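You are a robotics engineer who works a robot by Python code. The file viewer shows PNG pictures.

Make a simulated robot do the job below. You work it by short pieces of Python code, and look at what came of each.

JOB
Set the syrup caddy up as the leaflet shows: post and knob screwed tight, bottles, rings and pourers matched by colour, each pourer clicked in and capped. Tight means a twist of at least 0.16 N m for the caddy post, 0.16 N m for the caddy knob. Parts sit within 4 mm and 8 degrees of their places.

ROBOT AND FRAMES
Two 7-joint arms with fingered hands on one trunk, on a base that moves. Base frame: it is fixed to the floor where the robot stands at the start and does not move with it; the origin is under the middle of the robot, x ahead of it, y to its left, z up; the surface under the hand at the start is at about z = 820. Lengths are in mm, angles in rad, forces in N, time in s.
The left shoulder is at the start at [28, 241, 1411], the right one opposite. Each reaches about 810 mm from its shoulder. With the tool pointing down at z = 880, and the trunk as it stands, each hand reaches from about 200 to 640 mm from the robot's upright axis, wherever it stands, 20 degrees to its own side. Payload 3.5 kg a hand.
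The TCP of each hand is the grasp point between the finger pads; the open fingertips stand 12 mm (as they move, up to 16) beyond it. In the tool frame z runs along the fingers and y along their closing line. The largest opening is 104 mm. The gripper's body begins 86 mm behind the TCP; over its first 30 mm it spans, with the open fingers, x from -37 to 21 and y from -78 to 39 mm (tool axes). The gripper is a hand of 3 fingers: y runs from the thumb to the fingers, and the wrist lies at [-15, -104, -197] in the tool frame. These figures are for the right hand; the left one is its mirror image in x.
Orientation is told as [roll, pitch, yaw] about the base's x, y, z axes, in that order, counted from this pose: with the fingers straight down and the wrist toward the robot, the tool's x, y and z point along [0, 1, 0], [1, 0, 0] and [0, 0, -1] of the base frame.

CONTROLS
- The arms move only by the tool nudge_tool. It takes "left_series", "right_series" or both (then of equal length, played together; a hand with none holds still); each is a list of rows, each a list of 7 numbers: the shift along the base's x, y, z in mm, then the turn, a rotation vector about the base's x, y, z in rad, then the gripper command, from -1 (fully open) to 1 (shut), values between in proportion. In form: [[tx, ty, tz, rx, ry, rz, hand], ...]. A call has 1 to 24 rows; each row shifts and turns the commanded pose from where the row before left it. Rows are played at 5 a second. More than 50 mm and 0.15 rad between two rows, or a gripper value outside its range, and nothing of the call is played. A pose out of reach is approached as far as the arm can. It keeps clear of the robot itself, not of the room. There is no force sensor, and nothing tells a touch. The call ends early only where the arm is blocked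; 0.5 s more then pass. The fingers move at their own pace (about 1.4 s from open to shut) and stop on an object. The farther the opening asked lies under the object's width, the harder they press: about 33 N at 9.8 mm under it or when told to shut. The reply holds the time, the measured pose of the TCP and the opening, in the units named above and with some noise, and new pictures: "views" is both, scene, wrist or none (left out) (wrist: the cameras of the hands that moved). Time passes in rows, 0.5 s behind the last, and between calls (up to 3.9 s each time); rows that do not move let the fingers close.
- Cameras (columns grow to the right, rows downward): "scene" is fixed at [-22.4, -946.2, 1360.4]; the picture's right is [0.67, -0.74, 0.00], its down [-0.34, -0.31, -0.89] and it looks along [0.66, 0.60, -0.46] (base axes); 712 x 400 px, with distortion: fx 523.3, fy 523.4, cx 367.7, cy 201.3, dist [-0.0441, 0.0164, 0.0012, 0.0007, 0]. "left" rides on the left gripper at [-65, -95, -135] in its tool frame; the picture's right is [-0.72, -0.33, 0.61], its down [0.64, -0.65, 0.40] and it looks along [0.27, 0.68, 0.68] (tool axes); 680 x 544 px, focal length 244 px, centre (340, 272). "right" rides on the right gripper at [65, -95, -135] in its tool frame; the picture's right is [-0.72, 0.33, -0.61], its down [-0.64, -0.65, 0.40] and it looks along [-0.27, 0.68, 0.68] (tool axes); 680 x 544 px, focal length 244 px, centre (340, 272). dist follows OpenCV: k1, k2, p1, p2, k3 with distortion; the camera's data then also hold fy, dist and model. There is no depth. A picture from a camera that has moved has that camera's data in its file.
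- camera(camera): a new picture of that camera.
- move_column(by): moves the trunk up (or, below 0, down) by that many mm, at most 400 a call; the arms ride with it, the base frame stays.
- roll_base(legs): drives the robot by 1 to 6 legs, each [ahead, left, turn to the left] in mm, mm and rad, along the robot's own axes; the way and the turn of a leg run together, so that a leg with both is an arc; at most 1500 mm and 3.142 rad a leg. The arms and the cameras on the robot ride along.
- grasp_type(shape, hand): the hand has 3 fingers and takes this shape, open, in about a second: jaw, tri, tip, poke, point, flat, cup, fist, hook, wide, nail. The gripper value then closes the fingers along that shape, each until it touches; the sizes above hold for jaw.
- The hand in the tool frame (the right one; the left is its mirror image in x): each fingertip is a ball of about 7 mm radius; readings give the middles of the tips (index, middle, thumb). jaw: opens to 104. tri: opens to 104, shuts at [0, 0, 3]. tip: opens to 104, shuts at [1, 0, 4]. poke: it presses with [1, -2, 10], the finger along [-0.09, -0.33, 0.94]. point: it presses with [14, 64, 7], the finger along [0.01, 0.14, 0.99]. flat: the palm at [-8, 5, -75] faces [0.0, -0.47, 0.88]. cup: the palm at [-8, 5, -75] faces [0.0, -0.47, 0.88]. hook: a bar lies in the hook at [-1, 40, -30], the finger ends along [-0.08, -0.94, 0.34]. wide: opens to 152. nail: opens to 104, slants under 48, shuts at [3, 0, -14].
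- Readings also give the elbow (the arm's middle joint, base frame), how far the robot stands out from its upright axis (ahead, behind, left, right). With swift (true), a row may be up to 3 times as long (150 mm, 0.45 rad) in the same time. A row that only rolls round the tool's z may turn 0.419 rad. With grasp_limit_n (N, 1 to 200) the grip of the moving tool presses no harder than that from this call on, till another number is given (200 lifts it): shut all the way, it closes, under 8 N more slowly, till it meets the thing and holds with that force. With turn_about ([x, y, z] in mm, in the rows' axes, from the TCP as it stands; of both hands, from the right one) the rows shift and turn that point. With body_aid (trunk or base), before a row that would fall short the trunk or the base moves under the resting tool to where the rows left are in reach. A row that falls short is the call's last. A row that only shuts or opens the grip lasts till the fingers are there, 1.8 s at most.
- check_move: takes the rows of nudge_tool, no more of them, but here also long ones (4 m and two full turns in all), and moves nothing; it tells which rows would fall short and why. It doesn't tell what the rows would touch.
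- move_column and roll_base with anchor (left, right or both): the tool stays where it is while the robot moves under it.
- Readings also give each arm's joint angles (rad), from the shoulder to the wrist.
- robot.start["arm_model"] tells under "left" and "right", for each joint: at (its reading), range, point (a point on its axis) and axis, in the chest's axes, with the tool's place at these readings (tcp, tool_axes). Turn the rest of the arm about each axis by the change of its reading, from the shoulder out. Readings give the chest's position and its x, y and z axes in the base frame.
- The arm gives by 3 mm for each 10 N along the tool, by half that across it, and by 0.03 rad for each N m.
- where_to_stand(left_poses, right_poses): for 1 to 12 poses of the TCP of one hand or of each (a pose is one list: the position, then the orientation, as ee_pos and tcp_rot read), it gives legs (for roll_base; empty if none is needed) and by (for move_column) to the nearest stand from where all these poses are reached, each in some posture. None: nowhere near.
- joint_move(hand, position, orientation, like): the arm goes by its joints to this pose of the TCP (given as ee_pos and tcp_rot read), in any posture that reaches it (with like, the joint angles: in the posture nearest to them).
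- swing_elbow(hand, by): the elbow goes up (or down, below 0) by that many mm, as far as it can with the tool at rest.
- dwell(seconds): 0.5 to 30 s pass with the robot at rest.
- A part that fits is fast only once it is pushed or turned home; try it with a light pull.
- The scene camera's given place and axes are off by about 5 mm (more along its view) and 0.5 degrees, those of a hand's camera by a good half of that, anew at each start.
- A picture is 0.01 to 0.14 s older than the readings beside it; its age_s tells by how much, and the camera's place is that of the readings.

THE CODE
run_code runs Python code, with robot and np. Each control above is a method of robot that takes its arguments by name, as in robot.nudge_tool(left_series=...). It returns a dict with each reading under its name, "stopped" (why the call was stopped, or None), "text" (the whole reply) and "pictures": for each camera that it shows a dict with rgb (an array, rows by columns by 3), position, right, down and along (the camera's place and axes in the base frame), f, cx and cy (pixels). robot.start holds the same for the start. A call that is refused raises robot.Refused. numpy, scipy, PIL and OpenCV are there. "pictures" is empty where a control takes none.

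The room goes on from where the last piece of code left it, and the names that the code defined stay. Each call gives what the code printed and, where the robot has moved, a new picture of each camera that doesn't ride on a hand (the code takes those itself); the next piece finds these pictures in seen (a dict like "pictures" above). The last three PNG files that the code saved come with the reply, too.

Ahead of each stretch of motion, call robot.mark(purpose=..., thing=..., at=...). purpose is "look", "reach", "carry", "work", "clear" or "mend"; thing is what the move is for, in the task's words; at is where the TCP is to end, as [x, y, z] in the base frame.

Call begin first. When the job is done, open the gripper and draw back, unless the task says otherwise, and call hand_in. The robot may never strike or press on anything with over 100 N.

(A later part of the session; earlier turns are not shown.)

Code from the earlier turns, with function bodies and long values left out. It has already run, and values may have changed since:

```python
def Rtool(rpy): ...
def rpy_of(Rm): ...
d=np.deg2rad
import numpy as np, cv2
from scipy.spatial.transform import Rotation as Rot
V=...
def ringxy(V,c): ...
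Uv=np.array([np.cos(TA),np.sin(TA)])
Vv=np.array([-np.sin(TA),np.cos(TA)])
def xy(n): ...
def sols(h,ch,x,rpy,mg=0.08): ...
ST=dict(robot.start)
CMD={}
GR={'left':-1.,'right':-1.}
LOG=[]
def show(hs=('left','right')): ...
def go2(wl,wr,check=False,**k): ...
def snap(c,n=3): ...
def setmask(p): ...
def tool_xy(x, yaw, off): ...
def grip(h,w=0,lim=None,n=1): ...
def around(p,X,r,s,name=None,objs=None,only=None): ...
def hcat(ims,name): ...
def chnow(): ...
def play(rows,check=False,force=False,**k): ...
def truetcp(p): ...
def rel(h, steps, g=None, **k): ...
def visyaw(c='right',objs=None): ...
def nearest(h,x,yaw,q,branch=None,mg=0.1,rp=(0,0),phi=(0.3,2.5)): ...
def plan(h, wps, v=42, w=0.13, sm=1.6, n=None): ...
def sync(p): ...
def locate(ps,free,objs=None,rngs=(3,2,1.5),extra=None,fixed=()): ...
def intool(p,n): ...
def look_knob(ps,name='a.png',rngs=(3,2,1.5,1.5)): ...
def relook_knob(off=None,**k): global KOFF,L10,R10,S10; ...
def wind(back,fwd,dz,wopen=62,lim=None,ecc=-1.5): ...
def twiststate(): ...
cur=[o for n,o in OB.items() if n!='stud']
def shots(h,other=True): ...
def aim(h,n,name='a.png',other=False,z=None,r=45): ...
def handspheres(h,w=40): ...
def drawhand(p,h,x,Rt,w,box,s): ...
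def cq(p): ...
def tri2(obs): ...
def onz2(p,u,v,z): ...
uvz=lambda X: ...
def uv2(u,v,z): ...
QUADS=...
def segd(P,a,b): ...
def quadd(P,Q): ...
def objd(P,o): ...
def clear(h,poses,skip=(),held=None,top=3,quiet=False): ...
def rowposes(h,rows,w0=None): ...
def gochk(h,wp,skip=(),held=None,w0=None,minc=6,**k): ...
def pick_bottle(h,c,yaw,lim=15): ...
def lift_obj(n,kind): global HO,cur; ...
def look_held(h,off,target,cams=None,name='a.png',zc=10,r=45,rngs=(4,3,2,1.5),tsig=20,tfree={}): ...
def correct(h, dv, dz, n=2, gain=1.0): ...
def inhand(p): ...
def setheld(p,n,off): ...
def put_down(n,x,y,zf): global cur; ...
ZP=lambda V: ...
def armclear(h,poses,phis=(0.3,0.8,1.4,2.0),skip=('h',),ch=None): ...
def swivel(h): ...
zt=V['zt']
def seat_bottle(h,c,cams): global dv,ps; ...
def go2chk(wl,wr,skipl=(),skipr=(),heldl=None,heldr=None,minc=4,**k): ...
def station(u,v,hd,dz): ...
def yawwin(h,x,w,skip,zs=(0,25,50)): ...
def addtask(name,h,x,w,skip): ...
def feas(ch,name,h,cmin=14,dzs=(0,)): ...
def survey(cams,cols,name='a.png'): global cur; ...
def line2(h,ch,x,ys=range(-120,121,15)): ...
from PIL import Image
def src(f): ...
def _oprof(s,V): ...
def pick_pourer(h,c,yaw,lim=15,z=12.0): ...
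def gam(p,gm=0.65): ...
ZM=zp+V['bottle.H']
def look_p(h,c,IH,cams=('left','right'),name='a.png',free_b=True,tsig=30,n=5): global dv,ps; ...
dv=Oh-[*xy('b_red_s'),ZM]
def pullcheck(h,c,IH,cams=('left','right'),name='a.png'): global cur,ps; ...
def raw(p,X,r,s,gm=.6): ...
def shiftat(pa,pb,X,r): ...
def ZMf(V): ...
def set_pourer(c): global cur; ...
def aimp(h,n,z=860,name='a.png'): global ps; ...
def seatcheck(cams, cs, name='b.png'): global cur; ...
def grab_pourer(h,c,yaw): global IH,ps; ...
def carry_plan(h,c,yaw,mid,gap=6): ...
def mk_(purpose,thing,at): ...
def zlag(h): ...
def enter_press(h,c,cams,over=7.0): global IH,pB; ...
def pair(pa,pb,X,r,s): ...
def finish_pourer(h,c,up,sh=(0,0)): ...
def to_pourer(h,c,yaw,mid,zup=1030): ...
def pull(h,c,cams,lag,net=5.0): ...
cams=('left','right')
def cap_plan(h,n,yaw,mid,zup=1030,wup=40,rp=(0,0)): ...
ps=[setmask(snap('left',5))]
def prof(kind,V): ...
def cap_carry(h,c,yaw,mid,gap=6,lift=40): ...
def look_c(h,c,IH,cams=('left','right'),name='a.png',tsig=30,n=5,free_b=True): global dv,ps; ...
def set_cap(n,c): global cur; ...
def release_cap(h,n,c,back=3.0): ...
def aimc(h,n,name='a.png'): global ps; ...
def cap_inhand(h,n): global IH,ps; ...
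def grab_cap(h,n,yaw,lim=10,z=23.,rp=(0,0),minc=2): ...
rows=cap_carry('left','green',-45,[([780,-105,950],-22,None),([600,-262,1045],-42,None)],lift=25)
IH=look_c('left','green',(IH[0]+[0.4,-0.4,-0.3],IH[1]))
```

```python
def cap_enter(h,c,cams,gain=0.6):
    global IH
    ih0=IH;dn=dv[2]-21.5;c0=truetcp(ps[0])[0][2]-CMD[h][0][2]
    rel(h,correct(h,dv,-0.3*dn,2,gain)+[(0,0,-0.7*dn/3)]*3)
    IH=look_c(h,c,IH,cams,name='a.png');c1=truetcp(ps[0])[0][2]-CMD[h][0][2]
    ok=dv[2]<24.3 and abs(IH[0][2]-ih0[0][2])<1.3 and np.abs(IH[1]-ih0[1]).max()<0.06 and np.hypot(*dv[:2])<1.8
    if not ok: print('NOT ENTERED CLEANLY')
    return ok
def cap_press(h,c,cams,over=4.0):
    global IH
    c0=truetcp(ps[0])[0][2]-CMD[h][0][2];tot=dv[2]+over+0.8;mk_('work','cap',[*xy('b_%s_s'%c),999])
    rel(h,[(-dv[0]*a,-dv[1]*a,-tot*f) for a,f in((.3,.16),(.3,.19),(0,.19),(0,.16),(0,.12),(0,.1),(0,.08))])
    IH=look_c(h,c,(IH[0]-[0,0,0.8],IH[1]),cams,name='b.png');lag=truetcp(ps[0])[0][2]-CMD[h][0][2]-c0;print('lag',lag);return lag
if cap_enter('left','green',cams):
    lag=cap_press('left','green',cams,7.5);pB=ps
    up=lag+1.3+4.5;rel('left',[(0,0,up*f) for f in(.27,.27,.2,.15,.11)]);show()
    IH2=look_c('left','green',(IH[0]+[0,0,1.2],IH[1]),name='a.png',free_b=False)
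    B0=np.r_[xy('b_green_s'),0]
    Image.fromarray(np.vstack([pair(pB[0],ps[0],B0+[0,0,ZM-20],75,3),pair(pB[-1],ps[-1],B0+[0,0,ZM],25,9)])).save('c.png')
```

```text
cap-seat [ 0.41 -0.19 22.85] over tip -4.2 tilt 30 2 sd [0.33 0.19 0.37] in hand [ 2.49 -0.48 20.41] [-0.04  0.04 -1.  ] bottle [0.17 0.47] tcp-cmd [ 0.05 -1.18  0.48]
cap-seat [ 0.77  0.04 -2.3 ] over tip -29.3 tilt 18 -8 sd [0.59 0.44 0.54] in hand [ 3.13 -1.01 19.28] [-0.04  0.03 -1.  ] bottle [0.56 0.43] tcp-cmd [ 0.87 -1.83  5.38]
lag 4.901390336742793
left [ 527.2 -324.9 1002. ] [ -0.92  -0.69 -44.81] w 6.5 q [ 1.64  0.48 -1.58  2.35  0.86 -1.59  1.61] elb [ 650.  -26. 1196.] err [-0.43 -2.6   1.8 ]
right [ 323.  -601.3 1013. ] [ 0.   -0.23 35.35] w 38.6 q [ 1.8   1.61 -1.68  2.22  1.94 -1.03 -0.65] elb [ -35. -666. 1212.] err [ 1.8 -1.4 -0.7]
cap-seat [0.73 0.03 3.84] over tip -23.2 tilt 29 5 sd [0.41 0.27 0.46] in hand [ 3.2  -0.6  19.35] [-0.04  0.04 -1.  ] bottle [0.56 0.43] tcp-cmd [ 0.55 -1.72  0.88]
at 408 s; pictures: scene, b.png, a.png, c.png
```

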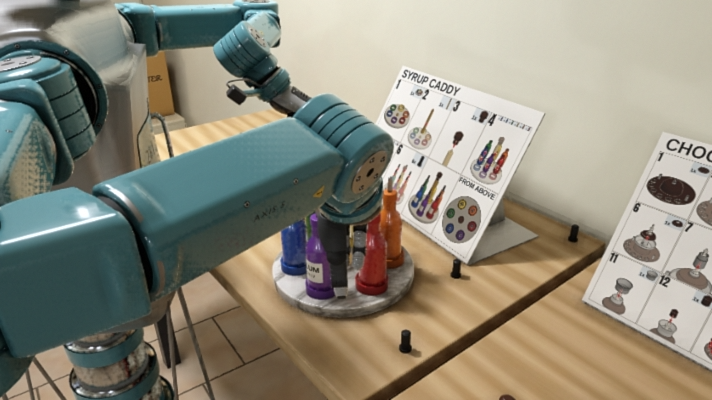

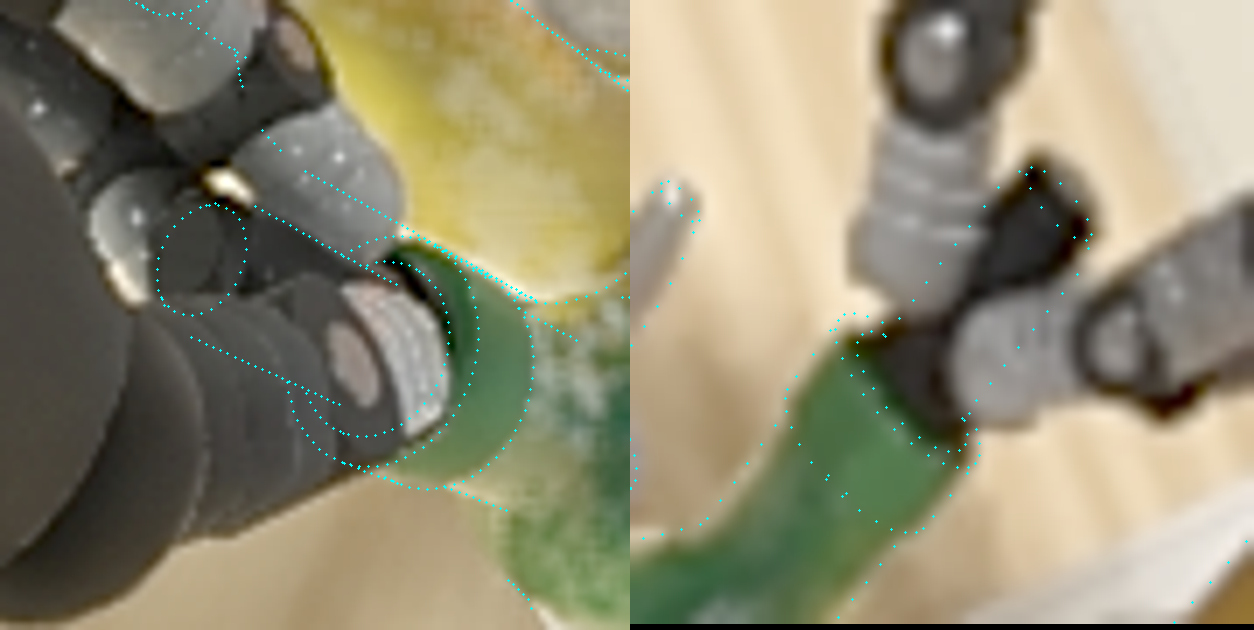

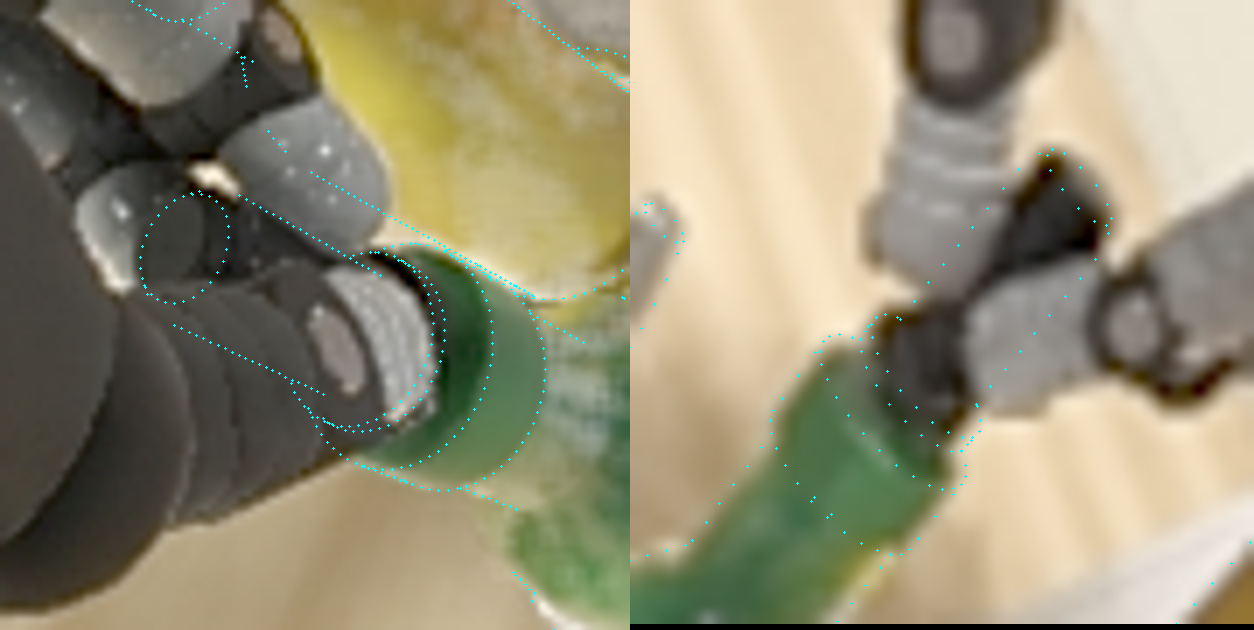

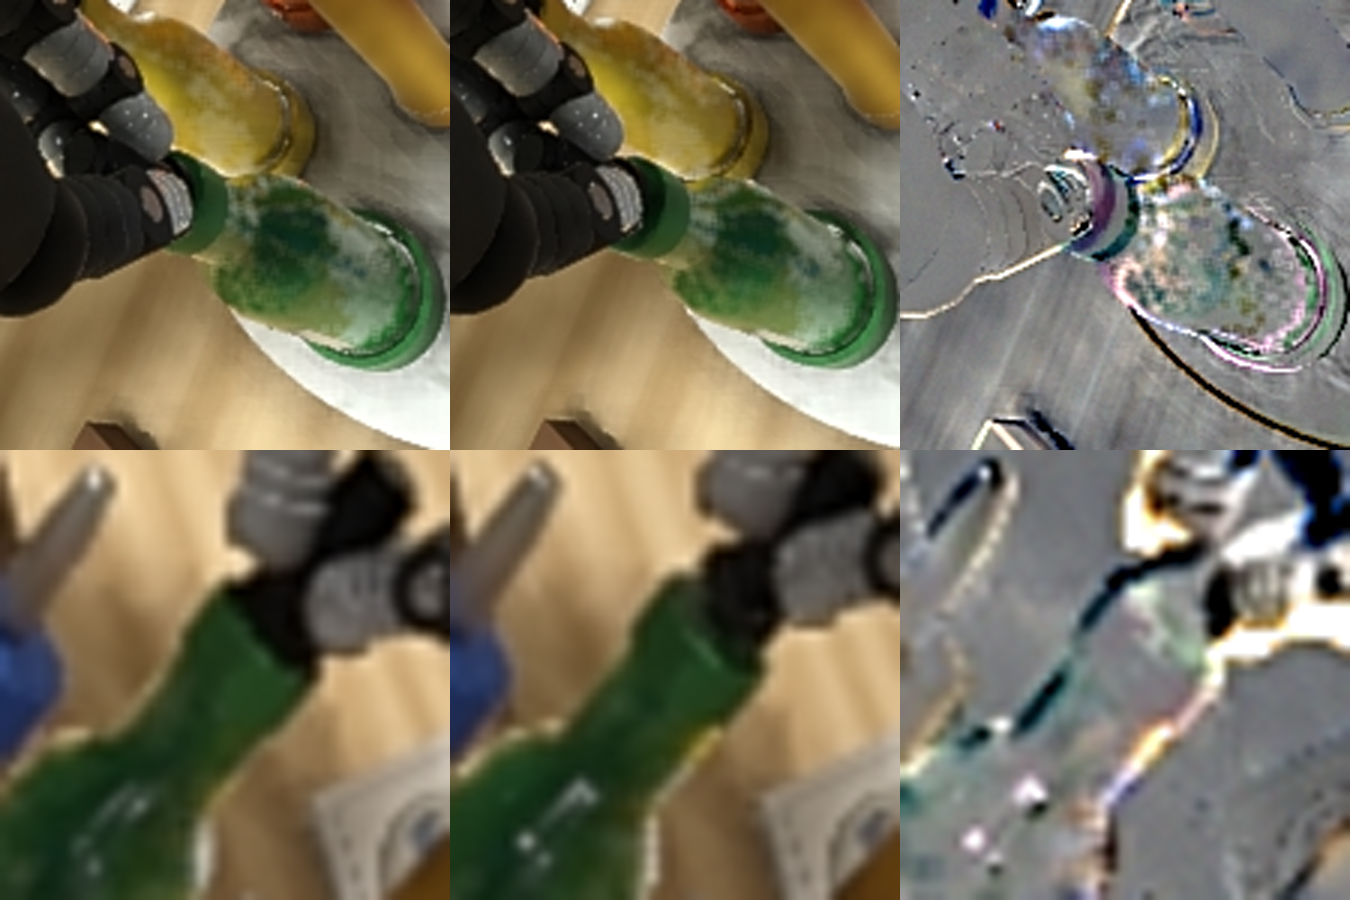

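```python
rel('left',[(0,0,-2),(0,0,-1.8),(0,0,-1.2)])
mk_('clear','cap',CMD['left'][0]+[0,0,45]);grip('left',32);set_cap('c2','green');show()
print({k:np.round(v).tolist() for k,v in QUADS.items()})
c6=np.array(xy('c6'));print(c6,c6@Uv,c6@Vv)
def toolR(yaw,pitch=0,roll=0):
    # pitch: about the tool's x (wrist swings back for +), roll: about the tool's y
    return Rtool([0,0,d(yaw)])@Rot.from_rotvec([0,d(roll),0]).as_matrix()@Rot.from_rotvec([-d(pitch),0,0]).as_matrix()
print(toolR(0,10,0)@[0,0,-100],toolR(0,0,10)@[0,0,-100])
for pitch in(0,8):
  for roll in(-15,-8,0,8,15):
    o=[]
    for y in range(-30,91,10):
        Rt=toolR(y,pitch,roll);x=np.r_[c6,zt+19.3]-Rt@[-2.2,.5,3.7]
        res=clear('right',[(x,Rt,30),(x+[0,0,28],Rt,34)],skip=('c6','table'),quiet=True);o.append('%3d%s'%(res[0][1][0],res[0][0][0]+res[0][0][-1]))
    print(pitch,'%3d'%roll,' '.join(o))
```

```text
left [ 526.8 -324.   997. ] [ -0.92  -0.69 -44.81] w 31.0 q [ 1.63  0.49 -1.59  2.35  0.84 -1.59  1.62] elb [ 650.  -27. 1194.] err [-0.83 -1.7   1.8 ]
right [ 323.  -601.3 1012.9] [ 0.   -0.23 35.35] w 38.6 q [ 1.8   1.61 -1.68  2.22  1.94 -1.03 -0.65] elb [ -35. -666. 1212.] err [ 1.8 -1.4 -0.8]
{'leaflet': [[790.0, -152.0, 829.0], [935.0, -190.0, 1087.0], [826.0, -594.0, 1086.0], [683.0, -555.0, 825.0]], 'choc': [[720.0, -755.0, 825.0], [866.0, -776.0, 1086.0], [804.0, -1192.0, 1086.0], [657.0, -1170.0, 825.0]], 'leafbase': [[790.0, -152.0, 829.0], [966.0, -200.0, 825.0], [859.0, -602.0, 825.0], [683.0, -555.0, 825.0]], 'board': [[587.0, -224.0, 846.0], [635.0, -238.0, 846.0], [725.0, 80.0, 846.0], [677.0, 94.0, 846.0]]}
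[ 901.7  -661.89] 989.6261839142476 -521.3375958693455
[-17.36   0.    98.48] [  0.   -17.36  98.48]
0 -15 -47lt -47lt -44lt -28lt -15lt  -2lt  16wl  17cc   0cc -17cc -30cc -37cc -43cc
0  -8 -45lt -41lt -23lt -13lt -12lt   8wl  12wl  -4cc -19cc -30cc -35cc -37cc -34cc
0   0 -32lt -14lt  -7lt -13lt   4wl   2cc -14cc -29cc -36cc -35cc -34cc -26cc -38wl
0   8  -5lt  -2lt  -9lt   3wl  -6cc -25cc -41cc -47cc -40cc -34cc -29wl -48wl -65wl
0  15   1lt  -5lt   5wl  -8cc -29cc -49cc -49cc -45cc -34cc -30wl -52wl -71wl -89wl
8 -15 -47lt -48lt -39lt -16lt -12lt  11lt  22wl   4cc -17cc -37cc -47cc -51cc -41cc
8  -8 -47lt -41lt -19lt -15lt  -2lt  15wl   4cc -16cc -37cc -47cc -50cc -44cc -24cc
8   0 -39lt -16lt -15lt -10lt  11wl   1cc -19cc -39cc -48cc -50cc -43cc -23cc -42wl
8   8 -14lt -10lt -14lt   7lt   0cc -20cc -39cc -49cc -49cc -40cc -21wl -45wl -67wl
8  15  -6lt -14lt   2lt   5cc -16cc -34cc -48cc -50cc -41cc -20cc -42wl -66wl -88wl
at 410 s; pictures: scene
```

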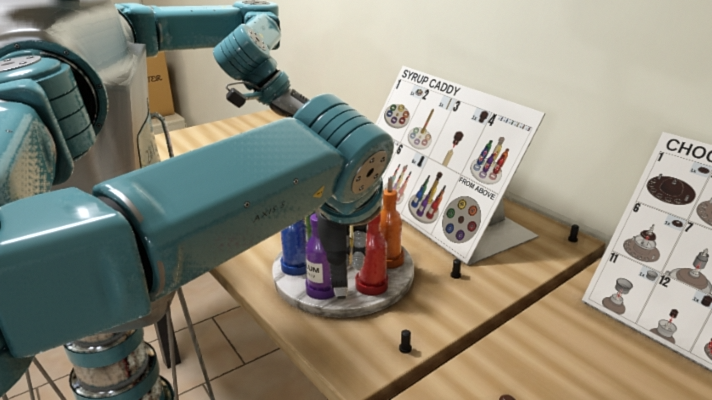

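```python
print('           ',' '.join('%5d'%y for y in range(15,61,5)))
for pitch in(0,5,10):
  for roll in(-25,-20,-15,-10,-5):
    o=[]
    for y in range(15,61,5):
        Rt=toolR(y,pitch,roll);x=np.r_[c6,zt+19.3]-Rt@[-2.2,.5,3.7]
        res=clear('right',[(x,Rt,30),(x+[0,0,28],Rt,34)],skip=('c6','table','wall'),quiet=True);o.append('%3d%s'%(res[0][1][0],res[0][0][0]+res[0][0][-1]))
    Rt=toolR(35,pitch,roll);x=np.r_[c6,zt+19.3]-Rt@[-2.2,.5,3.7];w_=dict(clear('right',[(x,Rt,34)],skip=('c6','table'),quiet=True))['wall'][0]
    print('p%2d r%3d   '%(pitch,roll),' '.join(o),'wall',w_)
sc=snap('scene',5);Image.fromarray(cv2.resize(gam(sc,.8)['rgb'][40:330,380:712],None,fx=4,fy=4,interpolation=cv2.INTER_CUBIC)).save('a.png')
pr_=snap('right',4);Image.fromarray(cv2.resize(gam(pr_,.8)['rgb'],None,fx=2,fy=2,interpolation=cv2.INTER_CUBIC)).save('b.png')
```

```text
15    20    25    30    35    40    45    50    55    60
p 0 r-25    -25lt -14lt  -5lt   8lt  20lt  26wl  27wl  27cc  17cc   7cc wall 24.4
p 0 r-20    -13lt -10lt   2lt  15lt  21wl  24wl  23cc  13cc   4cc  -4cc wall 21.5
p 0 r-15    -12lt  -2lt  10lt  16wl  18wl  17cc   8cc   0cc  -8cc -17cc wall 18.5
p 0 r-10     -4lt   7lt  11wl  13wl  10cc   2cc  -6cc -14cc -21cc -27cc wall 15.5
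p 0 r -5      5lt   7wl   9wl   2cc  -5cc -13cc -21cc -27cc -30cc -34cc wall 12.6
p 5 r-25    -12lt  -8lt   5lt  20lt  26wl  27wl  26cc  15cc   4cc  -5cc wall 26.2
p 5 r-20    -12lt  -1lt  12lt  22wl  25wl  23cc  12cc   2cc  -8cc -18cc wall 25.5
p 5 r-15     -6lt   6lt  17wl  20wl  18cc   8cc  -1cc -11cc -21cc -31cc wall 22.3
p 5 r-10      2lt  13wl  15wl  13cc   3cc  -6cc -16cc -26cc -35cc -43cc wall 19.1
p 5 r -5     10wl  11wl   7cc  -2cc -12cc -22cc -31cc -40cc -46cc -49cc wall 16.0
p10 r-25    -11lt   1lt  16lt  26wl  27wl  27cc  16cc   5cc  -5cc -16cc wall 27.1
p10 r-20     -6lt   8lt  23lt  25wl  25cc  14cc   3cc  -7cc -17cc -27cc wall 26.6
p10 r-15      1lt  15lt  22wl  22cc  12cc   1cc  -9cc -20cc -30cc -39cc wall 26.2
p10 r-10      9lt  18wl  19wl   8cc  -1cc -12cc -23cc -33cc -42cc -51cc wall 22.9
p10 r -5     15wl  15wl   5cc  -5cc -15cc -26cc -36cc -45cc -49cc -50cc wall 19.5
at 410 s; pictures: a.png, b.png
```

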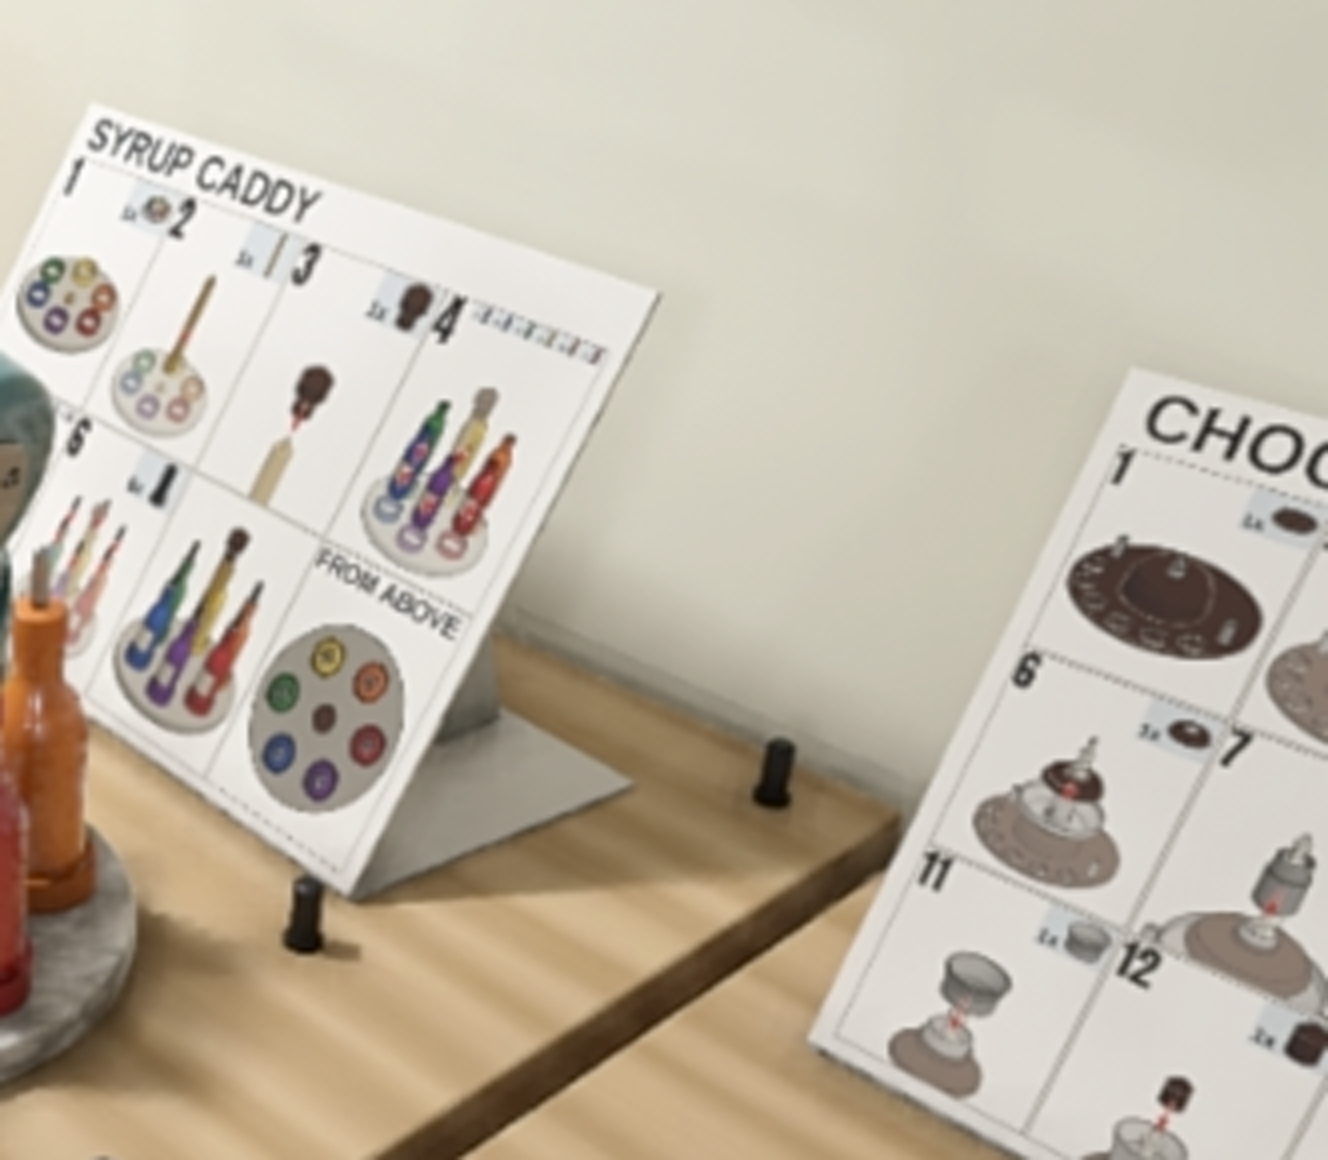

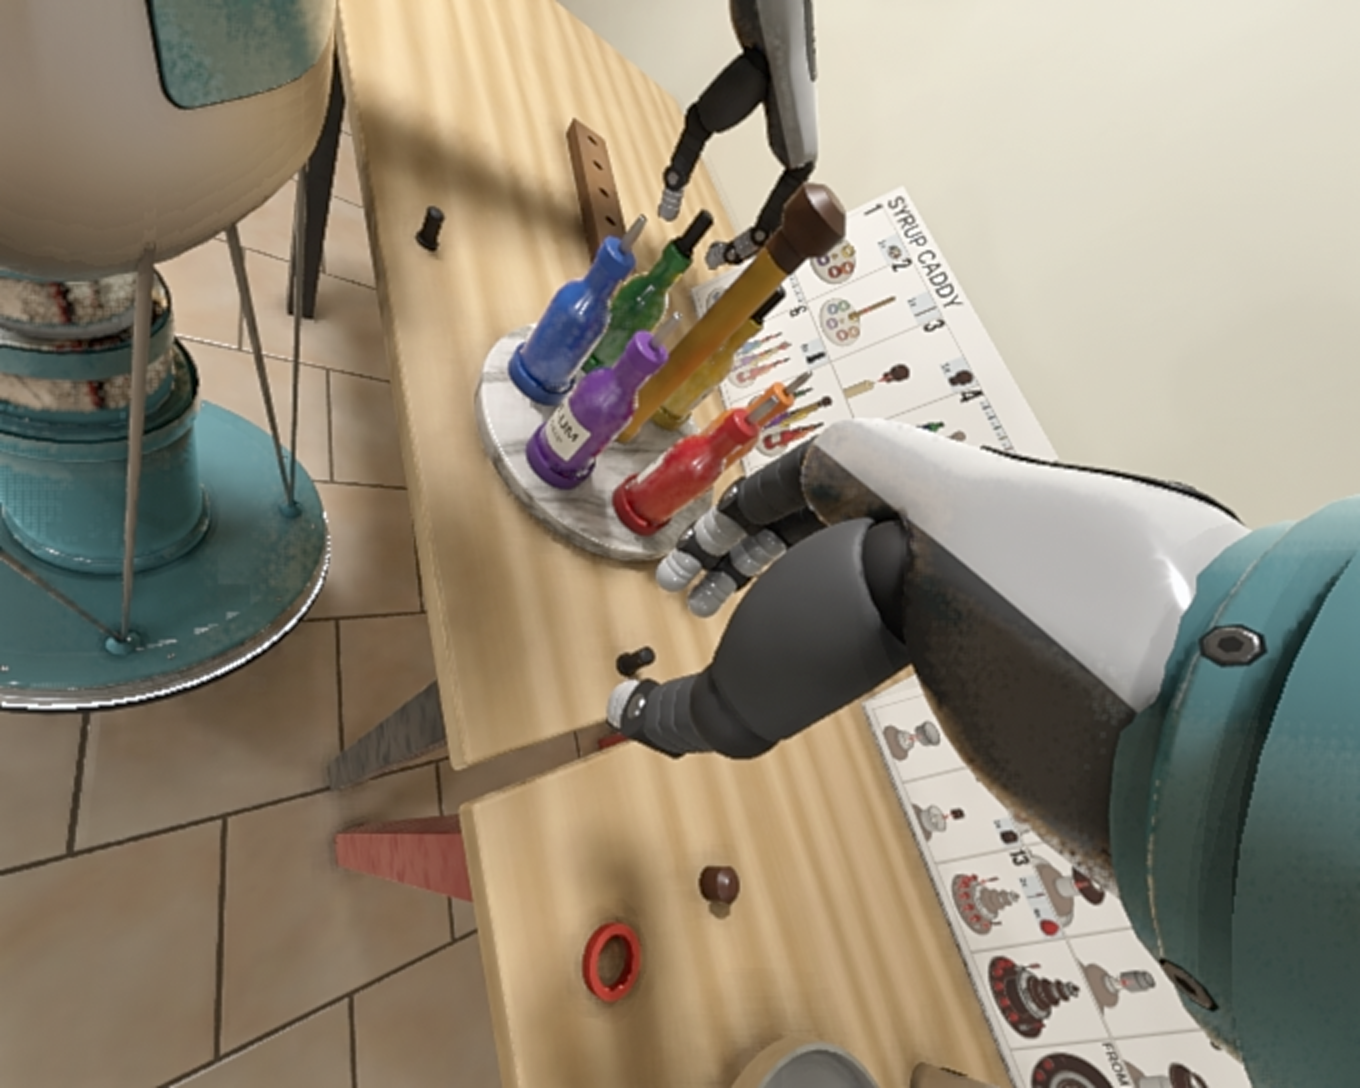

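```python
print({k:v for k,v in ST.items() if 'left_' not in k and 'right_' not in k})
def rpy_deg(R): return np.rad2deg(rpy_of(R))
R6=toolR(28,7,-15);X6=np.r_[c6,zt+19.3]-R6@[-2.2,.5,3.7];print(X6,rpy_deg(R6),'wrist',X6+R6@[-15,-104,-197])
def nsol(h,ch,x,R):
    r=sols(h,ch,np.array(x,float),rpy_of(R),0.12)
    if r is None or not len(r[0]): return 0,(0 if r is None else r[1])
    A=r[0];A=A[(A[:,12]==0)&(A[:,1]<1.5)&(A[:,8]>0.5)];return len(A),r[1]
for u in(195,210):
  for v in(-230,-260,-290,-320):
    for hd in(0,10,20,30):
        ch=station(u,v,hd,-198);n,D=nsol('right',ch,X6,R6)
        if D>590 or D==0: continue
        print(u,v,hd,'c6',n,round(D),'leg %d'%np.hypot(422-u,-493-v),'| R orange',line2('right',ch,[*ringxy(V,'orange'),1020]),'c5',line2('right',ch,[*xy('c5'),845]),'red',line2('right',ch,[*ringxy(V,'red'),1020]),'| L c1',line2('left',ch,[*xy('c1'),845]),'blue',line2('left',ch,[*ringxy(V,'blue'),1020]))
```

```text
[219, 220, 206],
        [220, 221, 207],
        [219, 221, 206]],

       ...,

       [[ 42,  68,  62],
        [ 40,  66,  61],
        [ 39,  65,  61],
        ...,
        [ 87, 139, 145],
        [ 85, 137, 143],
        [ 87, 139, 146]],

       [[ 41,  67,  61],
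        [ 40,  66,  61],
        [ 38,  65,  60],
        ...,
        [ 86, 139, 143],
        [ 87, 140, 146],
        [ 86, 138, 145]],

       [[ 39,  65,  59],
        [ 41,  66,  61],
        [ 40,  66,  60],
        ...,
        [ 86, 139, 144],
        [ 85, 137, 144],
        [ 87, 139, 145]]], shape=(544, 680, 3), dtype=uint8)}}, 'arm_model': {'left': {'at': [0.89937, -0.1508, -0.72187, 1.73573, 0.04677, -2.00887, 0.75363], 'range': [[-1.15192, 2.96706], [-0.40143, 2.56563], [-2.56563, 2.56563], [0.03491, 2.51327], [-2.86234, 2.86234], [-2.00713, 2.00713], [-3.00197, 3.00197]], 'point': [[20.0, 173.5, 0.0], [20.0, 240.5, 0.0], [90.0, 226.9, -55.6], [264.6, 176.5, -166.8], [311.3, 113.9, -115.1], [359.9, -3.4, 25.2], [394.0, -3.4, -18.0]], 'axis': [[0.0, -1.0, 0.0], [0.6221, 0.0, 0.7829], [-0.7741, 0.1502, 0.6151], [-0.4993, -0.7421, -0.4472], [-0.257, 0.6197, -0.7415], [-0.5375, -0.7293, -0.4233], [-0.6183, -0.0004, 0.7859]], 'slides': [False, False, False, False, False, False, False], 'tcp': [468.5, -18.4, -169.8], 'tool_axes': [[-0.0004, 1.0, 0.0002], [0.9998, 0.0004, 0.0208], [0.0208, 0.0002, -0.9998]], 'ax': [array([ 0., -1.,  0.]), array([0.62, 0.  , 0.78]), array([-0.77,  0.15,  0.62]), array([-0.5 , -0.74, -0.45]), array([-0.26,  0.62, -0.74]), array([-0.54, -0.73, -0.42]), array([-0.62, -0.  ,  0.79])], 'pt': [array([ 20. , 173.5,   0. ]), array([ 20. , 240.5,   0. ]), array([ 90. , 226.9, -55.6]), array([ 264.6,  176.5, -166.8]), array([ 311.3,  113.9, -115.1]), array([359.9,  -3.4,  25.2]), array([394. ,  -3.4, -18. ])], 'z': (array([ -15.35,  225.48, -800.29]), array([[-0. ,  0.8, -0.6],
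       [ 1. ,  0. , -0. ],
       [ 0. , -0.6, -0.8]]), array([[  20.  ,  173.5 ,    0.  ],
       [  20.  ,  240.5 ,    0.  ],
       [  20.02,  240.48,  -90.42],
       [  48.69,  240.55, -301.54],
       [  19.91,  240.53, -390.67],
       [  19.9 ,  240.51, -579.89],
       [  19.97,  240.55, -634.93]]), array([[ 0., -1.,  0.],
       [ 1.,  0., -0.],
       [ 0., -0.,  1.],
       [ 0., -1., -0.],
       [ 0., -0.,  1.],
       [ 0., -1., -0.],
       [ 0.,  0.,  1.]]))}, 'right': {'at': [0.03752, 2.02423, -0.79674, 2.16491, 0.36408, -0.24662, 1.52926], 'range': [[-1.15192, 2.96706], [-0.40143, 2.56563], [-2.56563, 2.56563], [0.03491, 2.51327], [-2.86234, 2.86234], [-2.00713, 2.00713], [-3.00197, 3.00197]], 'point': [[20.0, -173.5, 0.0], [20.0, -240.5, 0.0], [18.5, -321.9, 39.6], [35.8, -520.6, 114.3], [101.2, -525.4, 47.5], [216.3, -479.3, -95.5], [250.3, -479.3, -138.7]], 'axis': [[0.0, -1.0, 0.0], [-0.9993, 0.0, -0.0375], [-0.0164, -0.8989, 0.4377], [0.691, 0.3062, 0.6548], [0.608, 0.2436, -0.7556], [0.7849, -0.0416, 0.6182], [0.6187, -0.0002, -0.7856]], 'slides': [False, False, False, False, False, False, False], 'tcp': [324.9, -464.2, -290.5], 'tool_axes': [[0.0002, 1.0, -0.0002], [0.9998, -0.0002, 0.0213], [0.0213, -0.0002, -0.9998]], 'ax': [array([ 0., -1.,  0.]), array([-1.  ,  0.  , -0.04]), array([-0.02, -0.9 ,  0.44]), array([0.69, 0.31, 0.65]), array([ 0.61,  0.24, -0.76]), array([ 0.78, -0.04,  0.62]), array([ 0.62, -0.  , -0.79])], 'pt': [array([  20. , -173.5,    0. ]), array([  20. , -240.5,    0. ]), array([  18.5, -321.9,   39.6]), array([  35.8, -520.6,  114.3]), array([ 101.2, -525.4,   47.5]), array([ 216.3, -479.3,  -95.5]), array([ 250.3, -479.3, -138.7])], 'z': (array([ -15.4 , -225.29, -800.29]), array([[ 0. ,  0.8, -0.6],
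       [ 1. ,  0. ,  0. ],
       [ 0. , -0.6, -0.8]]), array([[  20.  , -173.5 ,    0.  ],
       [  20.  , -240.5 ,    0.  ],
       [  19.99, -240.47,  -90.53],
       [  48.7 , -240.48, -301.57],
       [  19.9 , -240.46, -390.64],
       [  19.89, -240.47, -579.91],
       [  19.9 , -240.44, -634.88]]), array([[ 0., -1.,  0.],
       [-1.,  0.,  0.],
       [ 0.,  0., -1.],
       [-0., -1., -0.],
       [-0.,  0., -1.],
       [-0., -1., -0.],
       [ 0.,  0., -1.]]))}}, 'right hand out of reach, approached as far as the arm can': 'row 9 (row 9: joint 1, 2 at its end (1 is at the shoulder); short by 10.0 mm and 0.052 rad)', "left joints allow a turn about the tool's z of": [4.363, -1.396], "right joints allow a turn about the tool's z of": [0.873, -2.967]}
[ 899.42 -659.63  843.08] [-15.11  -6.76  29.82] wrist [ 771.67 -690.37 1023.59]
195 -230 20 c6 23 561 leg 347 | R orange +++....._....#### c5 ++######O######## red ........_......## | L c1 #####..._........ blue ####...._........
195 -230 30 c6 22 544 leg 347 | R orange ++......_....#### c5 ++######O######## red ........_.......# | L c1 ######.._........ blue ........_........
195 -260 10 c6 23 580 leg 325 | R orange ++++##.._...##### c5 ++######O######## red ##+....._.....### | L c1 #####..._.....### blue #####..._........
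195 -260 20 c6 24 553 leg 325 | R orange #+++...._....#### c5 +++#####O######## red #......._......## | L c1 ######.._......+# blue #####..._........
195 -260 30 c6 23 535 leg 325 | R orange ++......_.....### c5 +++#####O######## red ........_........ | L c1 ######.._........ blue .###...._........
195 -290 10 c6 24 575 leg 304 | R orange ++++##.._..###### c5 ++######O######## red ##+....._.....### | L c1 #####..._.....### blue #####..._........
195 -290 20 c6 25 547 leg 304 | R orange #+++#..._....#### c5 +++#####O######## red ##......_.......# | L c1 ######.._.....+## blue #####..._........
195 -290 30 c6 24 527 leg 304 | R orange +++....._.....### c5 +++#####O######## red ........_........ | L c1 #######._........ blue #####..._........
195 -320 10 c6 25 573 leg 285 | R orange ++++###._..###### c5 ++######O######## red ##++...._.....### | L c1 #####..._.....### blue ######.._........
195 -320 20 c6 25 543 leg 285 | R orange #++++..._....#### c5 +++#####O######## red ###....._.......# | L c1 #######._.....+## blue ######.._........
195 -320 30 c6 25 520 leg 285 | R orange ##++...._.....### c5 +++#####O######## red ........_........ | L c1 ########_.....++# blue ######.._........
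210 -230 10 c6 23 572 leg 337 | R orange ++++...._...##### c5 ++######O######## red #......._......## | L c1 ####...._......## blue ####...._........
210 -230 20 c6 23 547 leg 337 | R orange +++....._....#### c5 ++######O######## red ........_.......# | L c1 #####..._.......+ blue ####...._........
210 -230 30 c6 23 531 leg 337 | R orange +......._.....### c5 ++######O######## red ........_........ | L c1 #####..._........ blue ..#....._........
210 -260 10 c6 24 566 leg 315 | R orange ++++#..._...##### c5 ++######O######## red ##......_......## | L c1 ####...._......## blue ####...._........
210 -260 20 c6 24 539 leg 315 | R orange #+++...._....#### c5 +++#####O######## red ........_.......# | L c1 #####..._......+# blue ####...._........
210 -260 30 c6 24 521 leg 315 | R orange ++......_.....### c5 +++#####O######## red ........_........ | L c1 ######.._........ blue .###...._........
210 -290 10 c6 25 561 leg 293 | R orange ++++##.._...##### c5 +++#####O######## red ##+....._......## | L c1 ####...._......## blue #####..._........
210 -290 20 c6 25 533 leg 293 | R orange #+++...._....#### c5 +++#####O######## red #......._.......# | L c1 ######.._......## blue #####..._........
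210 -290 30 c6 24 513 leg 293 | R orange +++....._......## c5 +++#####O######## red ........_........ | L c1 #######._.......+ blue ####...._........
210 -320 10 c6 25 559 leg 273 | R orange #+++###._...##### c5 +++#####O######## red ##++...._......## | L c1 ####...._.....### blue #####..._........
210 -320 20 c6 25 529 leg 273 | R orange #++++..._....#### c5 +++#####O######## red ##......_.......# | L c1 ######.._.....+## blue #####..._........
210 -320 30 c6 24 507 leg 273 | R orange ##+....._......## c5 ++++####O######## red ........_........ | L c1 #######._......+# blue #####..._........
at 410 s; pictures: none, as the robot has not moved
```

```python
r=robot.check_move(left_series=[[0,0,0,0,0,0,GR['left']]]);
for k,v in LOG[-1].items():
    s=str(v)
    if len(s)<200 and k!='text': print(k,s)
print(LOG[-1].get('text','')[:1500])
ch=chnow()
for nm,x in(('c4',[*xy('c4'),845]),('c5',[*xy('c5'),845]),('purple',[*ringxy(V,'purple'),1020]),('red',[*ringxy(V,'red'),1020])): print(nm,line2('right',ch,x))
for n in('c4','c5'):
    print(n,[ (y,int(clear('right',[(np.array([*xy(n),z]),Rtool([0,0,d(y)]),32) for z in(844,873,900)],skip=(n,'table'),quiet=True)[0][1][0])) for y in range(-30,121,15)])
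```

```text
stopped None
time 410.4
left_ee_pos [526.8, -324.0, 997.0]
left_tcp_rot [-0.016, -0.012, -0.782]
left_grip_width 31.0
left_shape jaw
left_fingertips [[-6.4, 22.5, 4.8], [11.7, 23.6, 3.5], [0.0, -23.8, 3.1]]
left_joint angles [1.634, 0.487, -1.592, 2.353, 0.843, -1.59, 1.618]
left_elbow [650.2, -26.8, 1194.1]
right_ee_pos [323.0, -601.3, 1012.9]
right_tcp_rot [0.0, -0.004, 0.617]
right_grip_width 38.6
right_shape jaw
right_fingertips [[6.1, 27.1, 4.9], [-11.0, 26.7, 3.7], [0.1, -27.9, 3.0]]
right_joint angles [1.803, 1.609, -1.682, 2.22, 1.939, -1.028, -0.646]
right_elbow [-34.8, -666.2, 1212.3]
left joints allow a turn about the tool's z of [4.363, -1.396]
trunk travel left (down, up) [-307.0, 448.0]
robot x, y, heading [172.9, -157.5, -0.53]
stands out [451.0, 240.0, 414.0, 607.0]
chest position [209.5, -179.5, 1213.8]
chest axes [[0.8539, -0.506, -0.1215], [0.5098, 0.8603, 0.0], [0.1045, -0.0619, 0.9926]]
time: 410.4
left_ee_pos: [526.8, -324.0, 997.0]
left_tcp_rot: [-0.016, -0.012, -0.782]
left_grip_width: 31.0
left_shape: jaw
left_fingertips: [[-6.4, 22.5, 4.8], [11.7, 23.6, 3.5], [0.0, -23.8, 3.1]]
left_joint angles: [1.634, 0.487, -1.592, 2.353, 0.843, -1.59, 1.618]
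left_elbow: [650.2, -26.8, 1194.1]
right_ee_pos: [323.0, -601.3, 1012.9]
right_tcp_rot: [0.0, -0.004, 0.617]
right_grip_width: 38.6
right_shape: jaw
right_fingertips: [[6.1, 27.1, 4.9], [-11.0, 26.7, 3.7], [0.1, -27.9, 3.0]]
right_joint angles: [1.803, 1.609, -1.682, 2.22, 1.939, -1.028, -0.646]
right_elbow: [-34.8, -666.2, 1212.3]
left joints allow a turn about the tool's z of: [4.363, -1.396]
trunk travel left (down, up): [-307.0, 448.0]
robot x, y, heading: [172.9, -157.5, -0.53]
stands out: [451.0, 240.0, 414.0, 607.0]
chest position: [209.5, -179.5, 1213.8]
chest axes: [[0.8539, -0.506, -0.1215], [0.5098, 0.8603, 0.0], [0.1045, -0.0619, 0.9926]]
c4 ########O########
c5 .+######O###.....
purple +++##..._.#######
red +#######O########
c4 [(-30, 49), (-15, 76), (0, 70), (15, 65), (30, 61), (45, 58), (60, 58), (75, 57), (90, 56), (105, 57), (120, 60)]
c5 [(-30, -16), (-15, -15), (0, 8), (15, 9), (30, 14), (45, 16), (60, 20), (75, 24), (90, 30), (105, 36), (120, 32)]
at 410 s; pictures: scene
```

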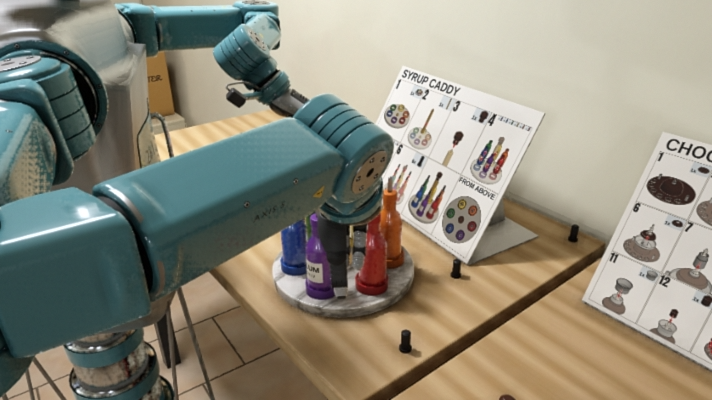

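```python
yaw=65;g=tool_xy(xy('c4'),yaw,[-2,0]);xl=CMD['left'][0]
wl=[([xl[0],xl[1],1038],None,34,24),([540,-295,1048],-55,36,20)]
wr=[([g[0]-25,g[1],925],yaw-5,36),([*g,895],yaw,36,30),([*g,873],yaw,36,20)]
print(go2(wl,wr,True))
mk_('reach','cap',[*g,844]);go2chk(wl,wr,skipl=('cs_green','ps_green'));show();aimc('right','c4')
```

```text
every row is in reach
left fingertips at the last pose, as now bent (base frame): [[547.0, -319.0, 1045.0], [561.0, -309.0, 1044.0], [525.0, -277.0, 1045.0]]
right fingertips at the last pose, as now bent (base frame): [[443.0, -579.0, 867.0], [459.0, -587.0, 868.0], [426.0, -632.0, 869.0]]
clear: [('b_green_s', 22.5, [528.0, -322.0, 997.0]), ('knob', 29.5, [528.0, -322.0, 997.0]), ('cs_yellow', 38.3, [528.0, -322.0, 997.0])]
clear: [('c4', 18.3, [436.0, -604.0, 873.0]), ('table', 41.6, [436.0, -604.0, 873.0]), ('b_red_s', 63.2, [436.0, -604.0, 873.0])]
left [ 539.3 -296.8 1048.7] [  0.17  -0.23 -54.83] w 35.6 q [ 1.74  0.66 -1.47  2.41  1.06 -1.48  1.35] elb [ 652.   25. 1225.] err [-0.7 -1.8  0.7]
right [ 438.2 -605.5  873.5] [-0.06  0.   64.8 ] w 35.5 q [ 1.48  0.98 -1.74  1.54  2.14 -1.   -1.39] elb [ 146. -695. 1166.] err [ 1.85 -1.06  0.5 ]
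c4 [ 438.64 -604.68] tcp [ 438.41 -605.57  871.39] vs reading [ 0.21 -0.07 -2.11]
at 412 s; pictures: scene, a.png
```

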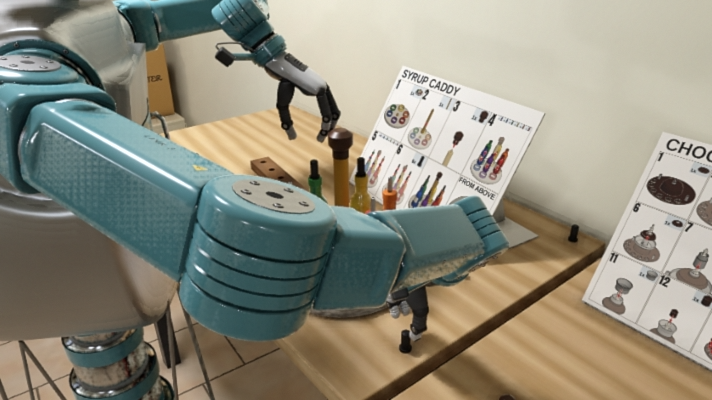

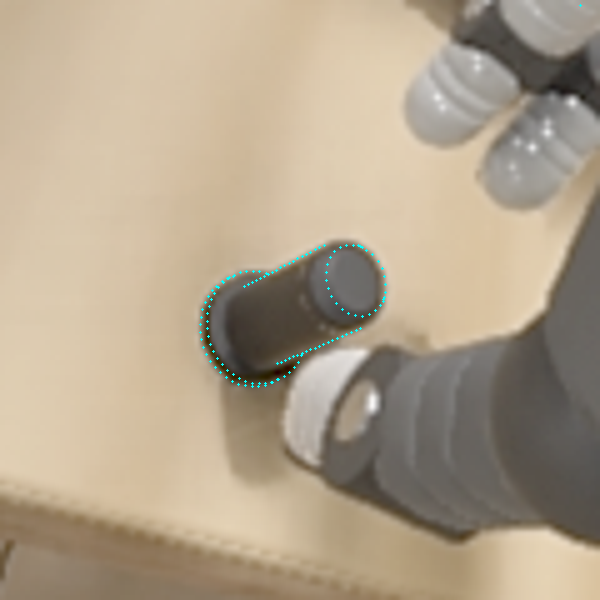

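```python
grab_cap('right','c4',65)
rows=cap_carry('right','purple',88,[([428,-560,960],72,None),([425,-480,1045],84,None)],lift=25)
p_=setmask(snap('left',5));locate([p_],{},objs=[o for o in cur if o.name!='h']);hcat([around(gam(p_),xy('cad')+[950],170,3)],'b.png')
```

```text
clear: [('table', 12.5, [436.0, -604.0, 844.0]), ('plate', 59.4, [436.0, -604.0, 844.0]), ('b_red_s', 63.6, [438.0, -605.0, 867.0])]
left [ 539.3 -296.9 1048.6] [  0.17  -0.23 -54.72] w 35.6 q [ 1.74  0.66 -1.47  2.41  1.06 -1.48  1.35] elb [ 652.   25. 1225.] err [-0.7 -1.9  0.6]
right [ 435.3 -604.9  845.2] [ 0.   -0.17 64.74] w 7.2 q [ 1.41  0.96 -1.73  1.5   2.13 -0.96 -1.44] elb [ 146. -690. 1155.] err [-1.14 -0.69  1.34]
[[5.6, 6.1, 3.2], [-11.3, 9.2, 4.5], [0.6, -12.1, 2.7]]
in tool [-3.58  0.28 22.84] [ 0.01  0.   -1.  ] [-1.63 -0.82 -0.16]
11 rows
clear: [('table', 22.7, [434.0, -602.0, 870.0]), ('ps_purple', 28.4, [428.0, -461.0, 1046.0]), ('knob', 46.7, [428.0, -461.0, 1046.0]), ('ps_red', 49.0, [426.0, -519.0, 1003.0]), ('b_red_s', 54.7, [427.0, -533.0, 988.0]), ('b_purple_s', 56.2, [428.0, -461.0, 1046.0])]
clear: [('knob', 37.4, [433.0, -430.0, 1034.0]), ('b_purple_s', 41.0, [433.0, -430.0, 1034.0]), ('post', 50.2, [433.0, -430.0, 1034.0])]
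every row is in reach
right fingertips at the last pose, as now bent (base frame): [[428.0, -424.0, 1031.0], [445.0, -422.0, 1030.0], [432.0, -443.0, 1032.0]]
{0.3: ('ps_purple', 111), 0.8: ('knob', 148), 1.4: ('knob', 148), 2.0: ('knob', 148)}
at 416 s; pictures: scene, a.png, b.png
```

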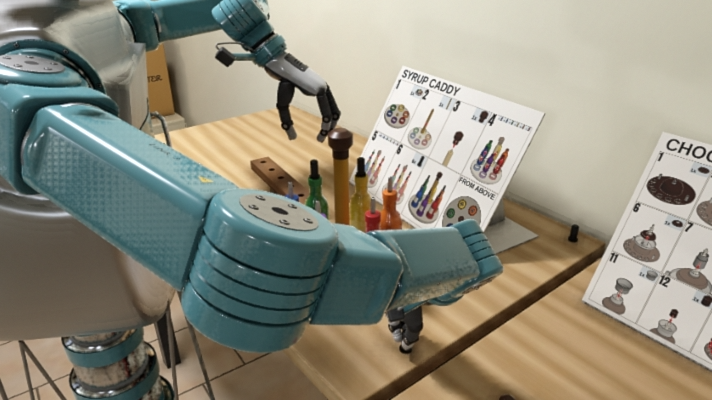

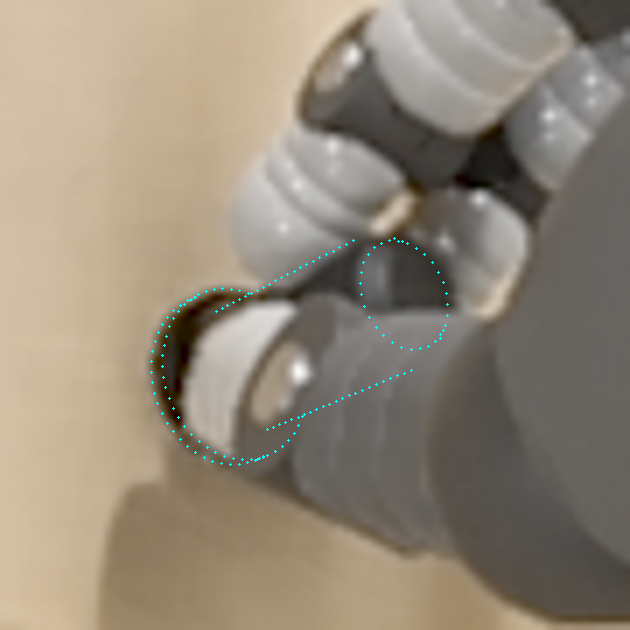

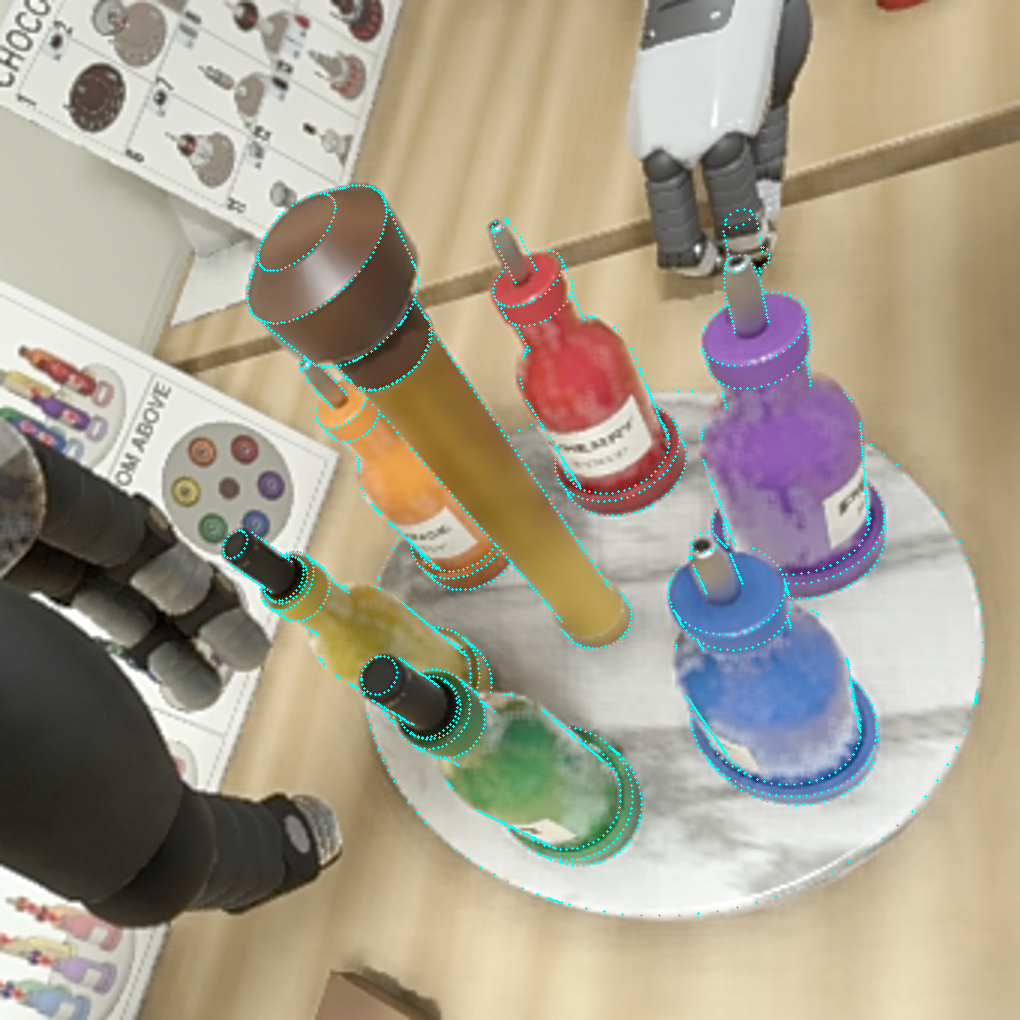

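```python
mk_('carry','cap',[*xy('b_purple_s'),1000])
play({'right':rows});show();print(ST['right_fingertips'])
camsR=('right','left')
IH=look_c('right','purple',(IH[0]+[0,-0.4,-0.5],IH[1]),camsR)
```

```text
left [ 538.9 -295.8 1048.9] [  0.17  -0.23 -54.83] w 35.1 q [ 1.74  0.66 -1.47  2.41  1.06 -1.48  1.35] elb [ 649.   25. 1224.] err [-1.1 -0.8  0.9]
right [ 433.6 -428.6 1035. ] [-0.17  0.   88.24] w 6.3 q [ 1.82  0.79 -1.66  1.98  2.19 -1.15 -1.01] elb [ 206. -682. 1240.] err [0.81 1.77 1.3 ]
[[5.6, 6.1, 3.2], [-11.4, 8.1, 4.2], [0.6, -12.1, 2.7]]
cap-seat [ 0.3   0.07 34.67] over tip 7.6 tilt -1 3 sd [0.16 0.26 0.27] in hand [-3.57 -0.54 21.93] [-0.01  0.   -1.  ] bottle [-0.81  0.99] tcp-cmd [0.27 1.18 0.71]
at 418 s; pictures: scene, a.png
```

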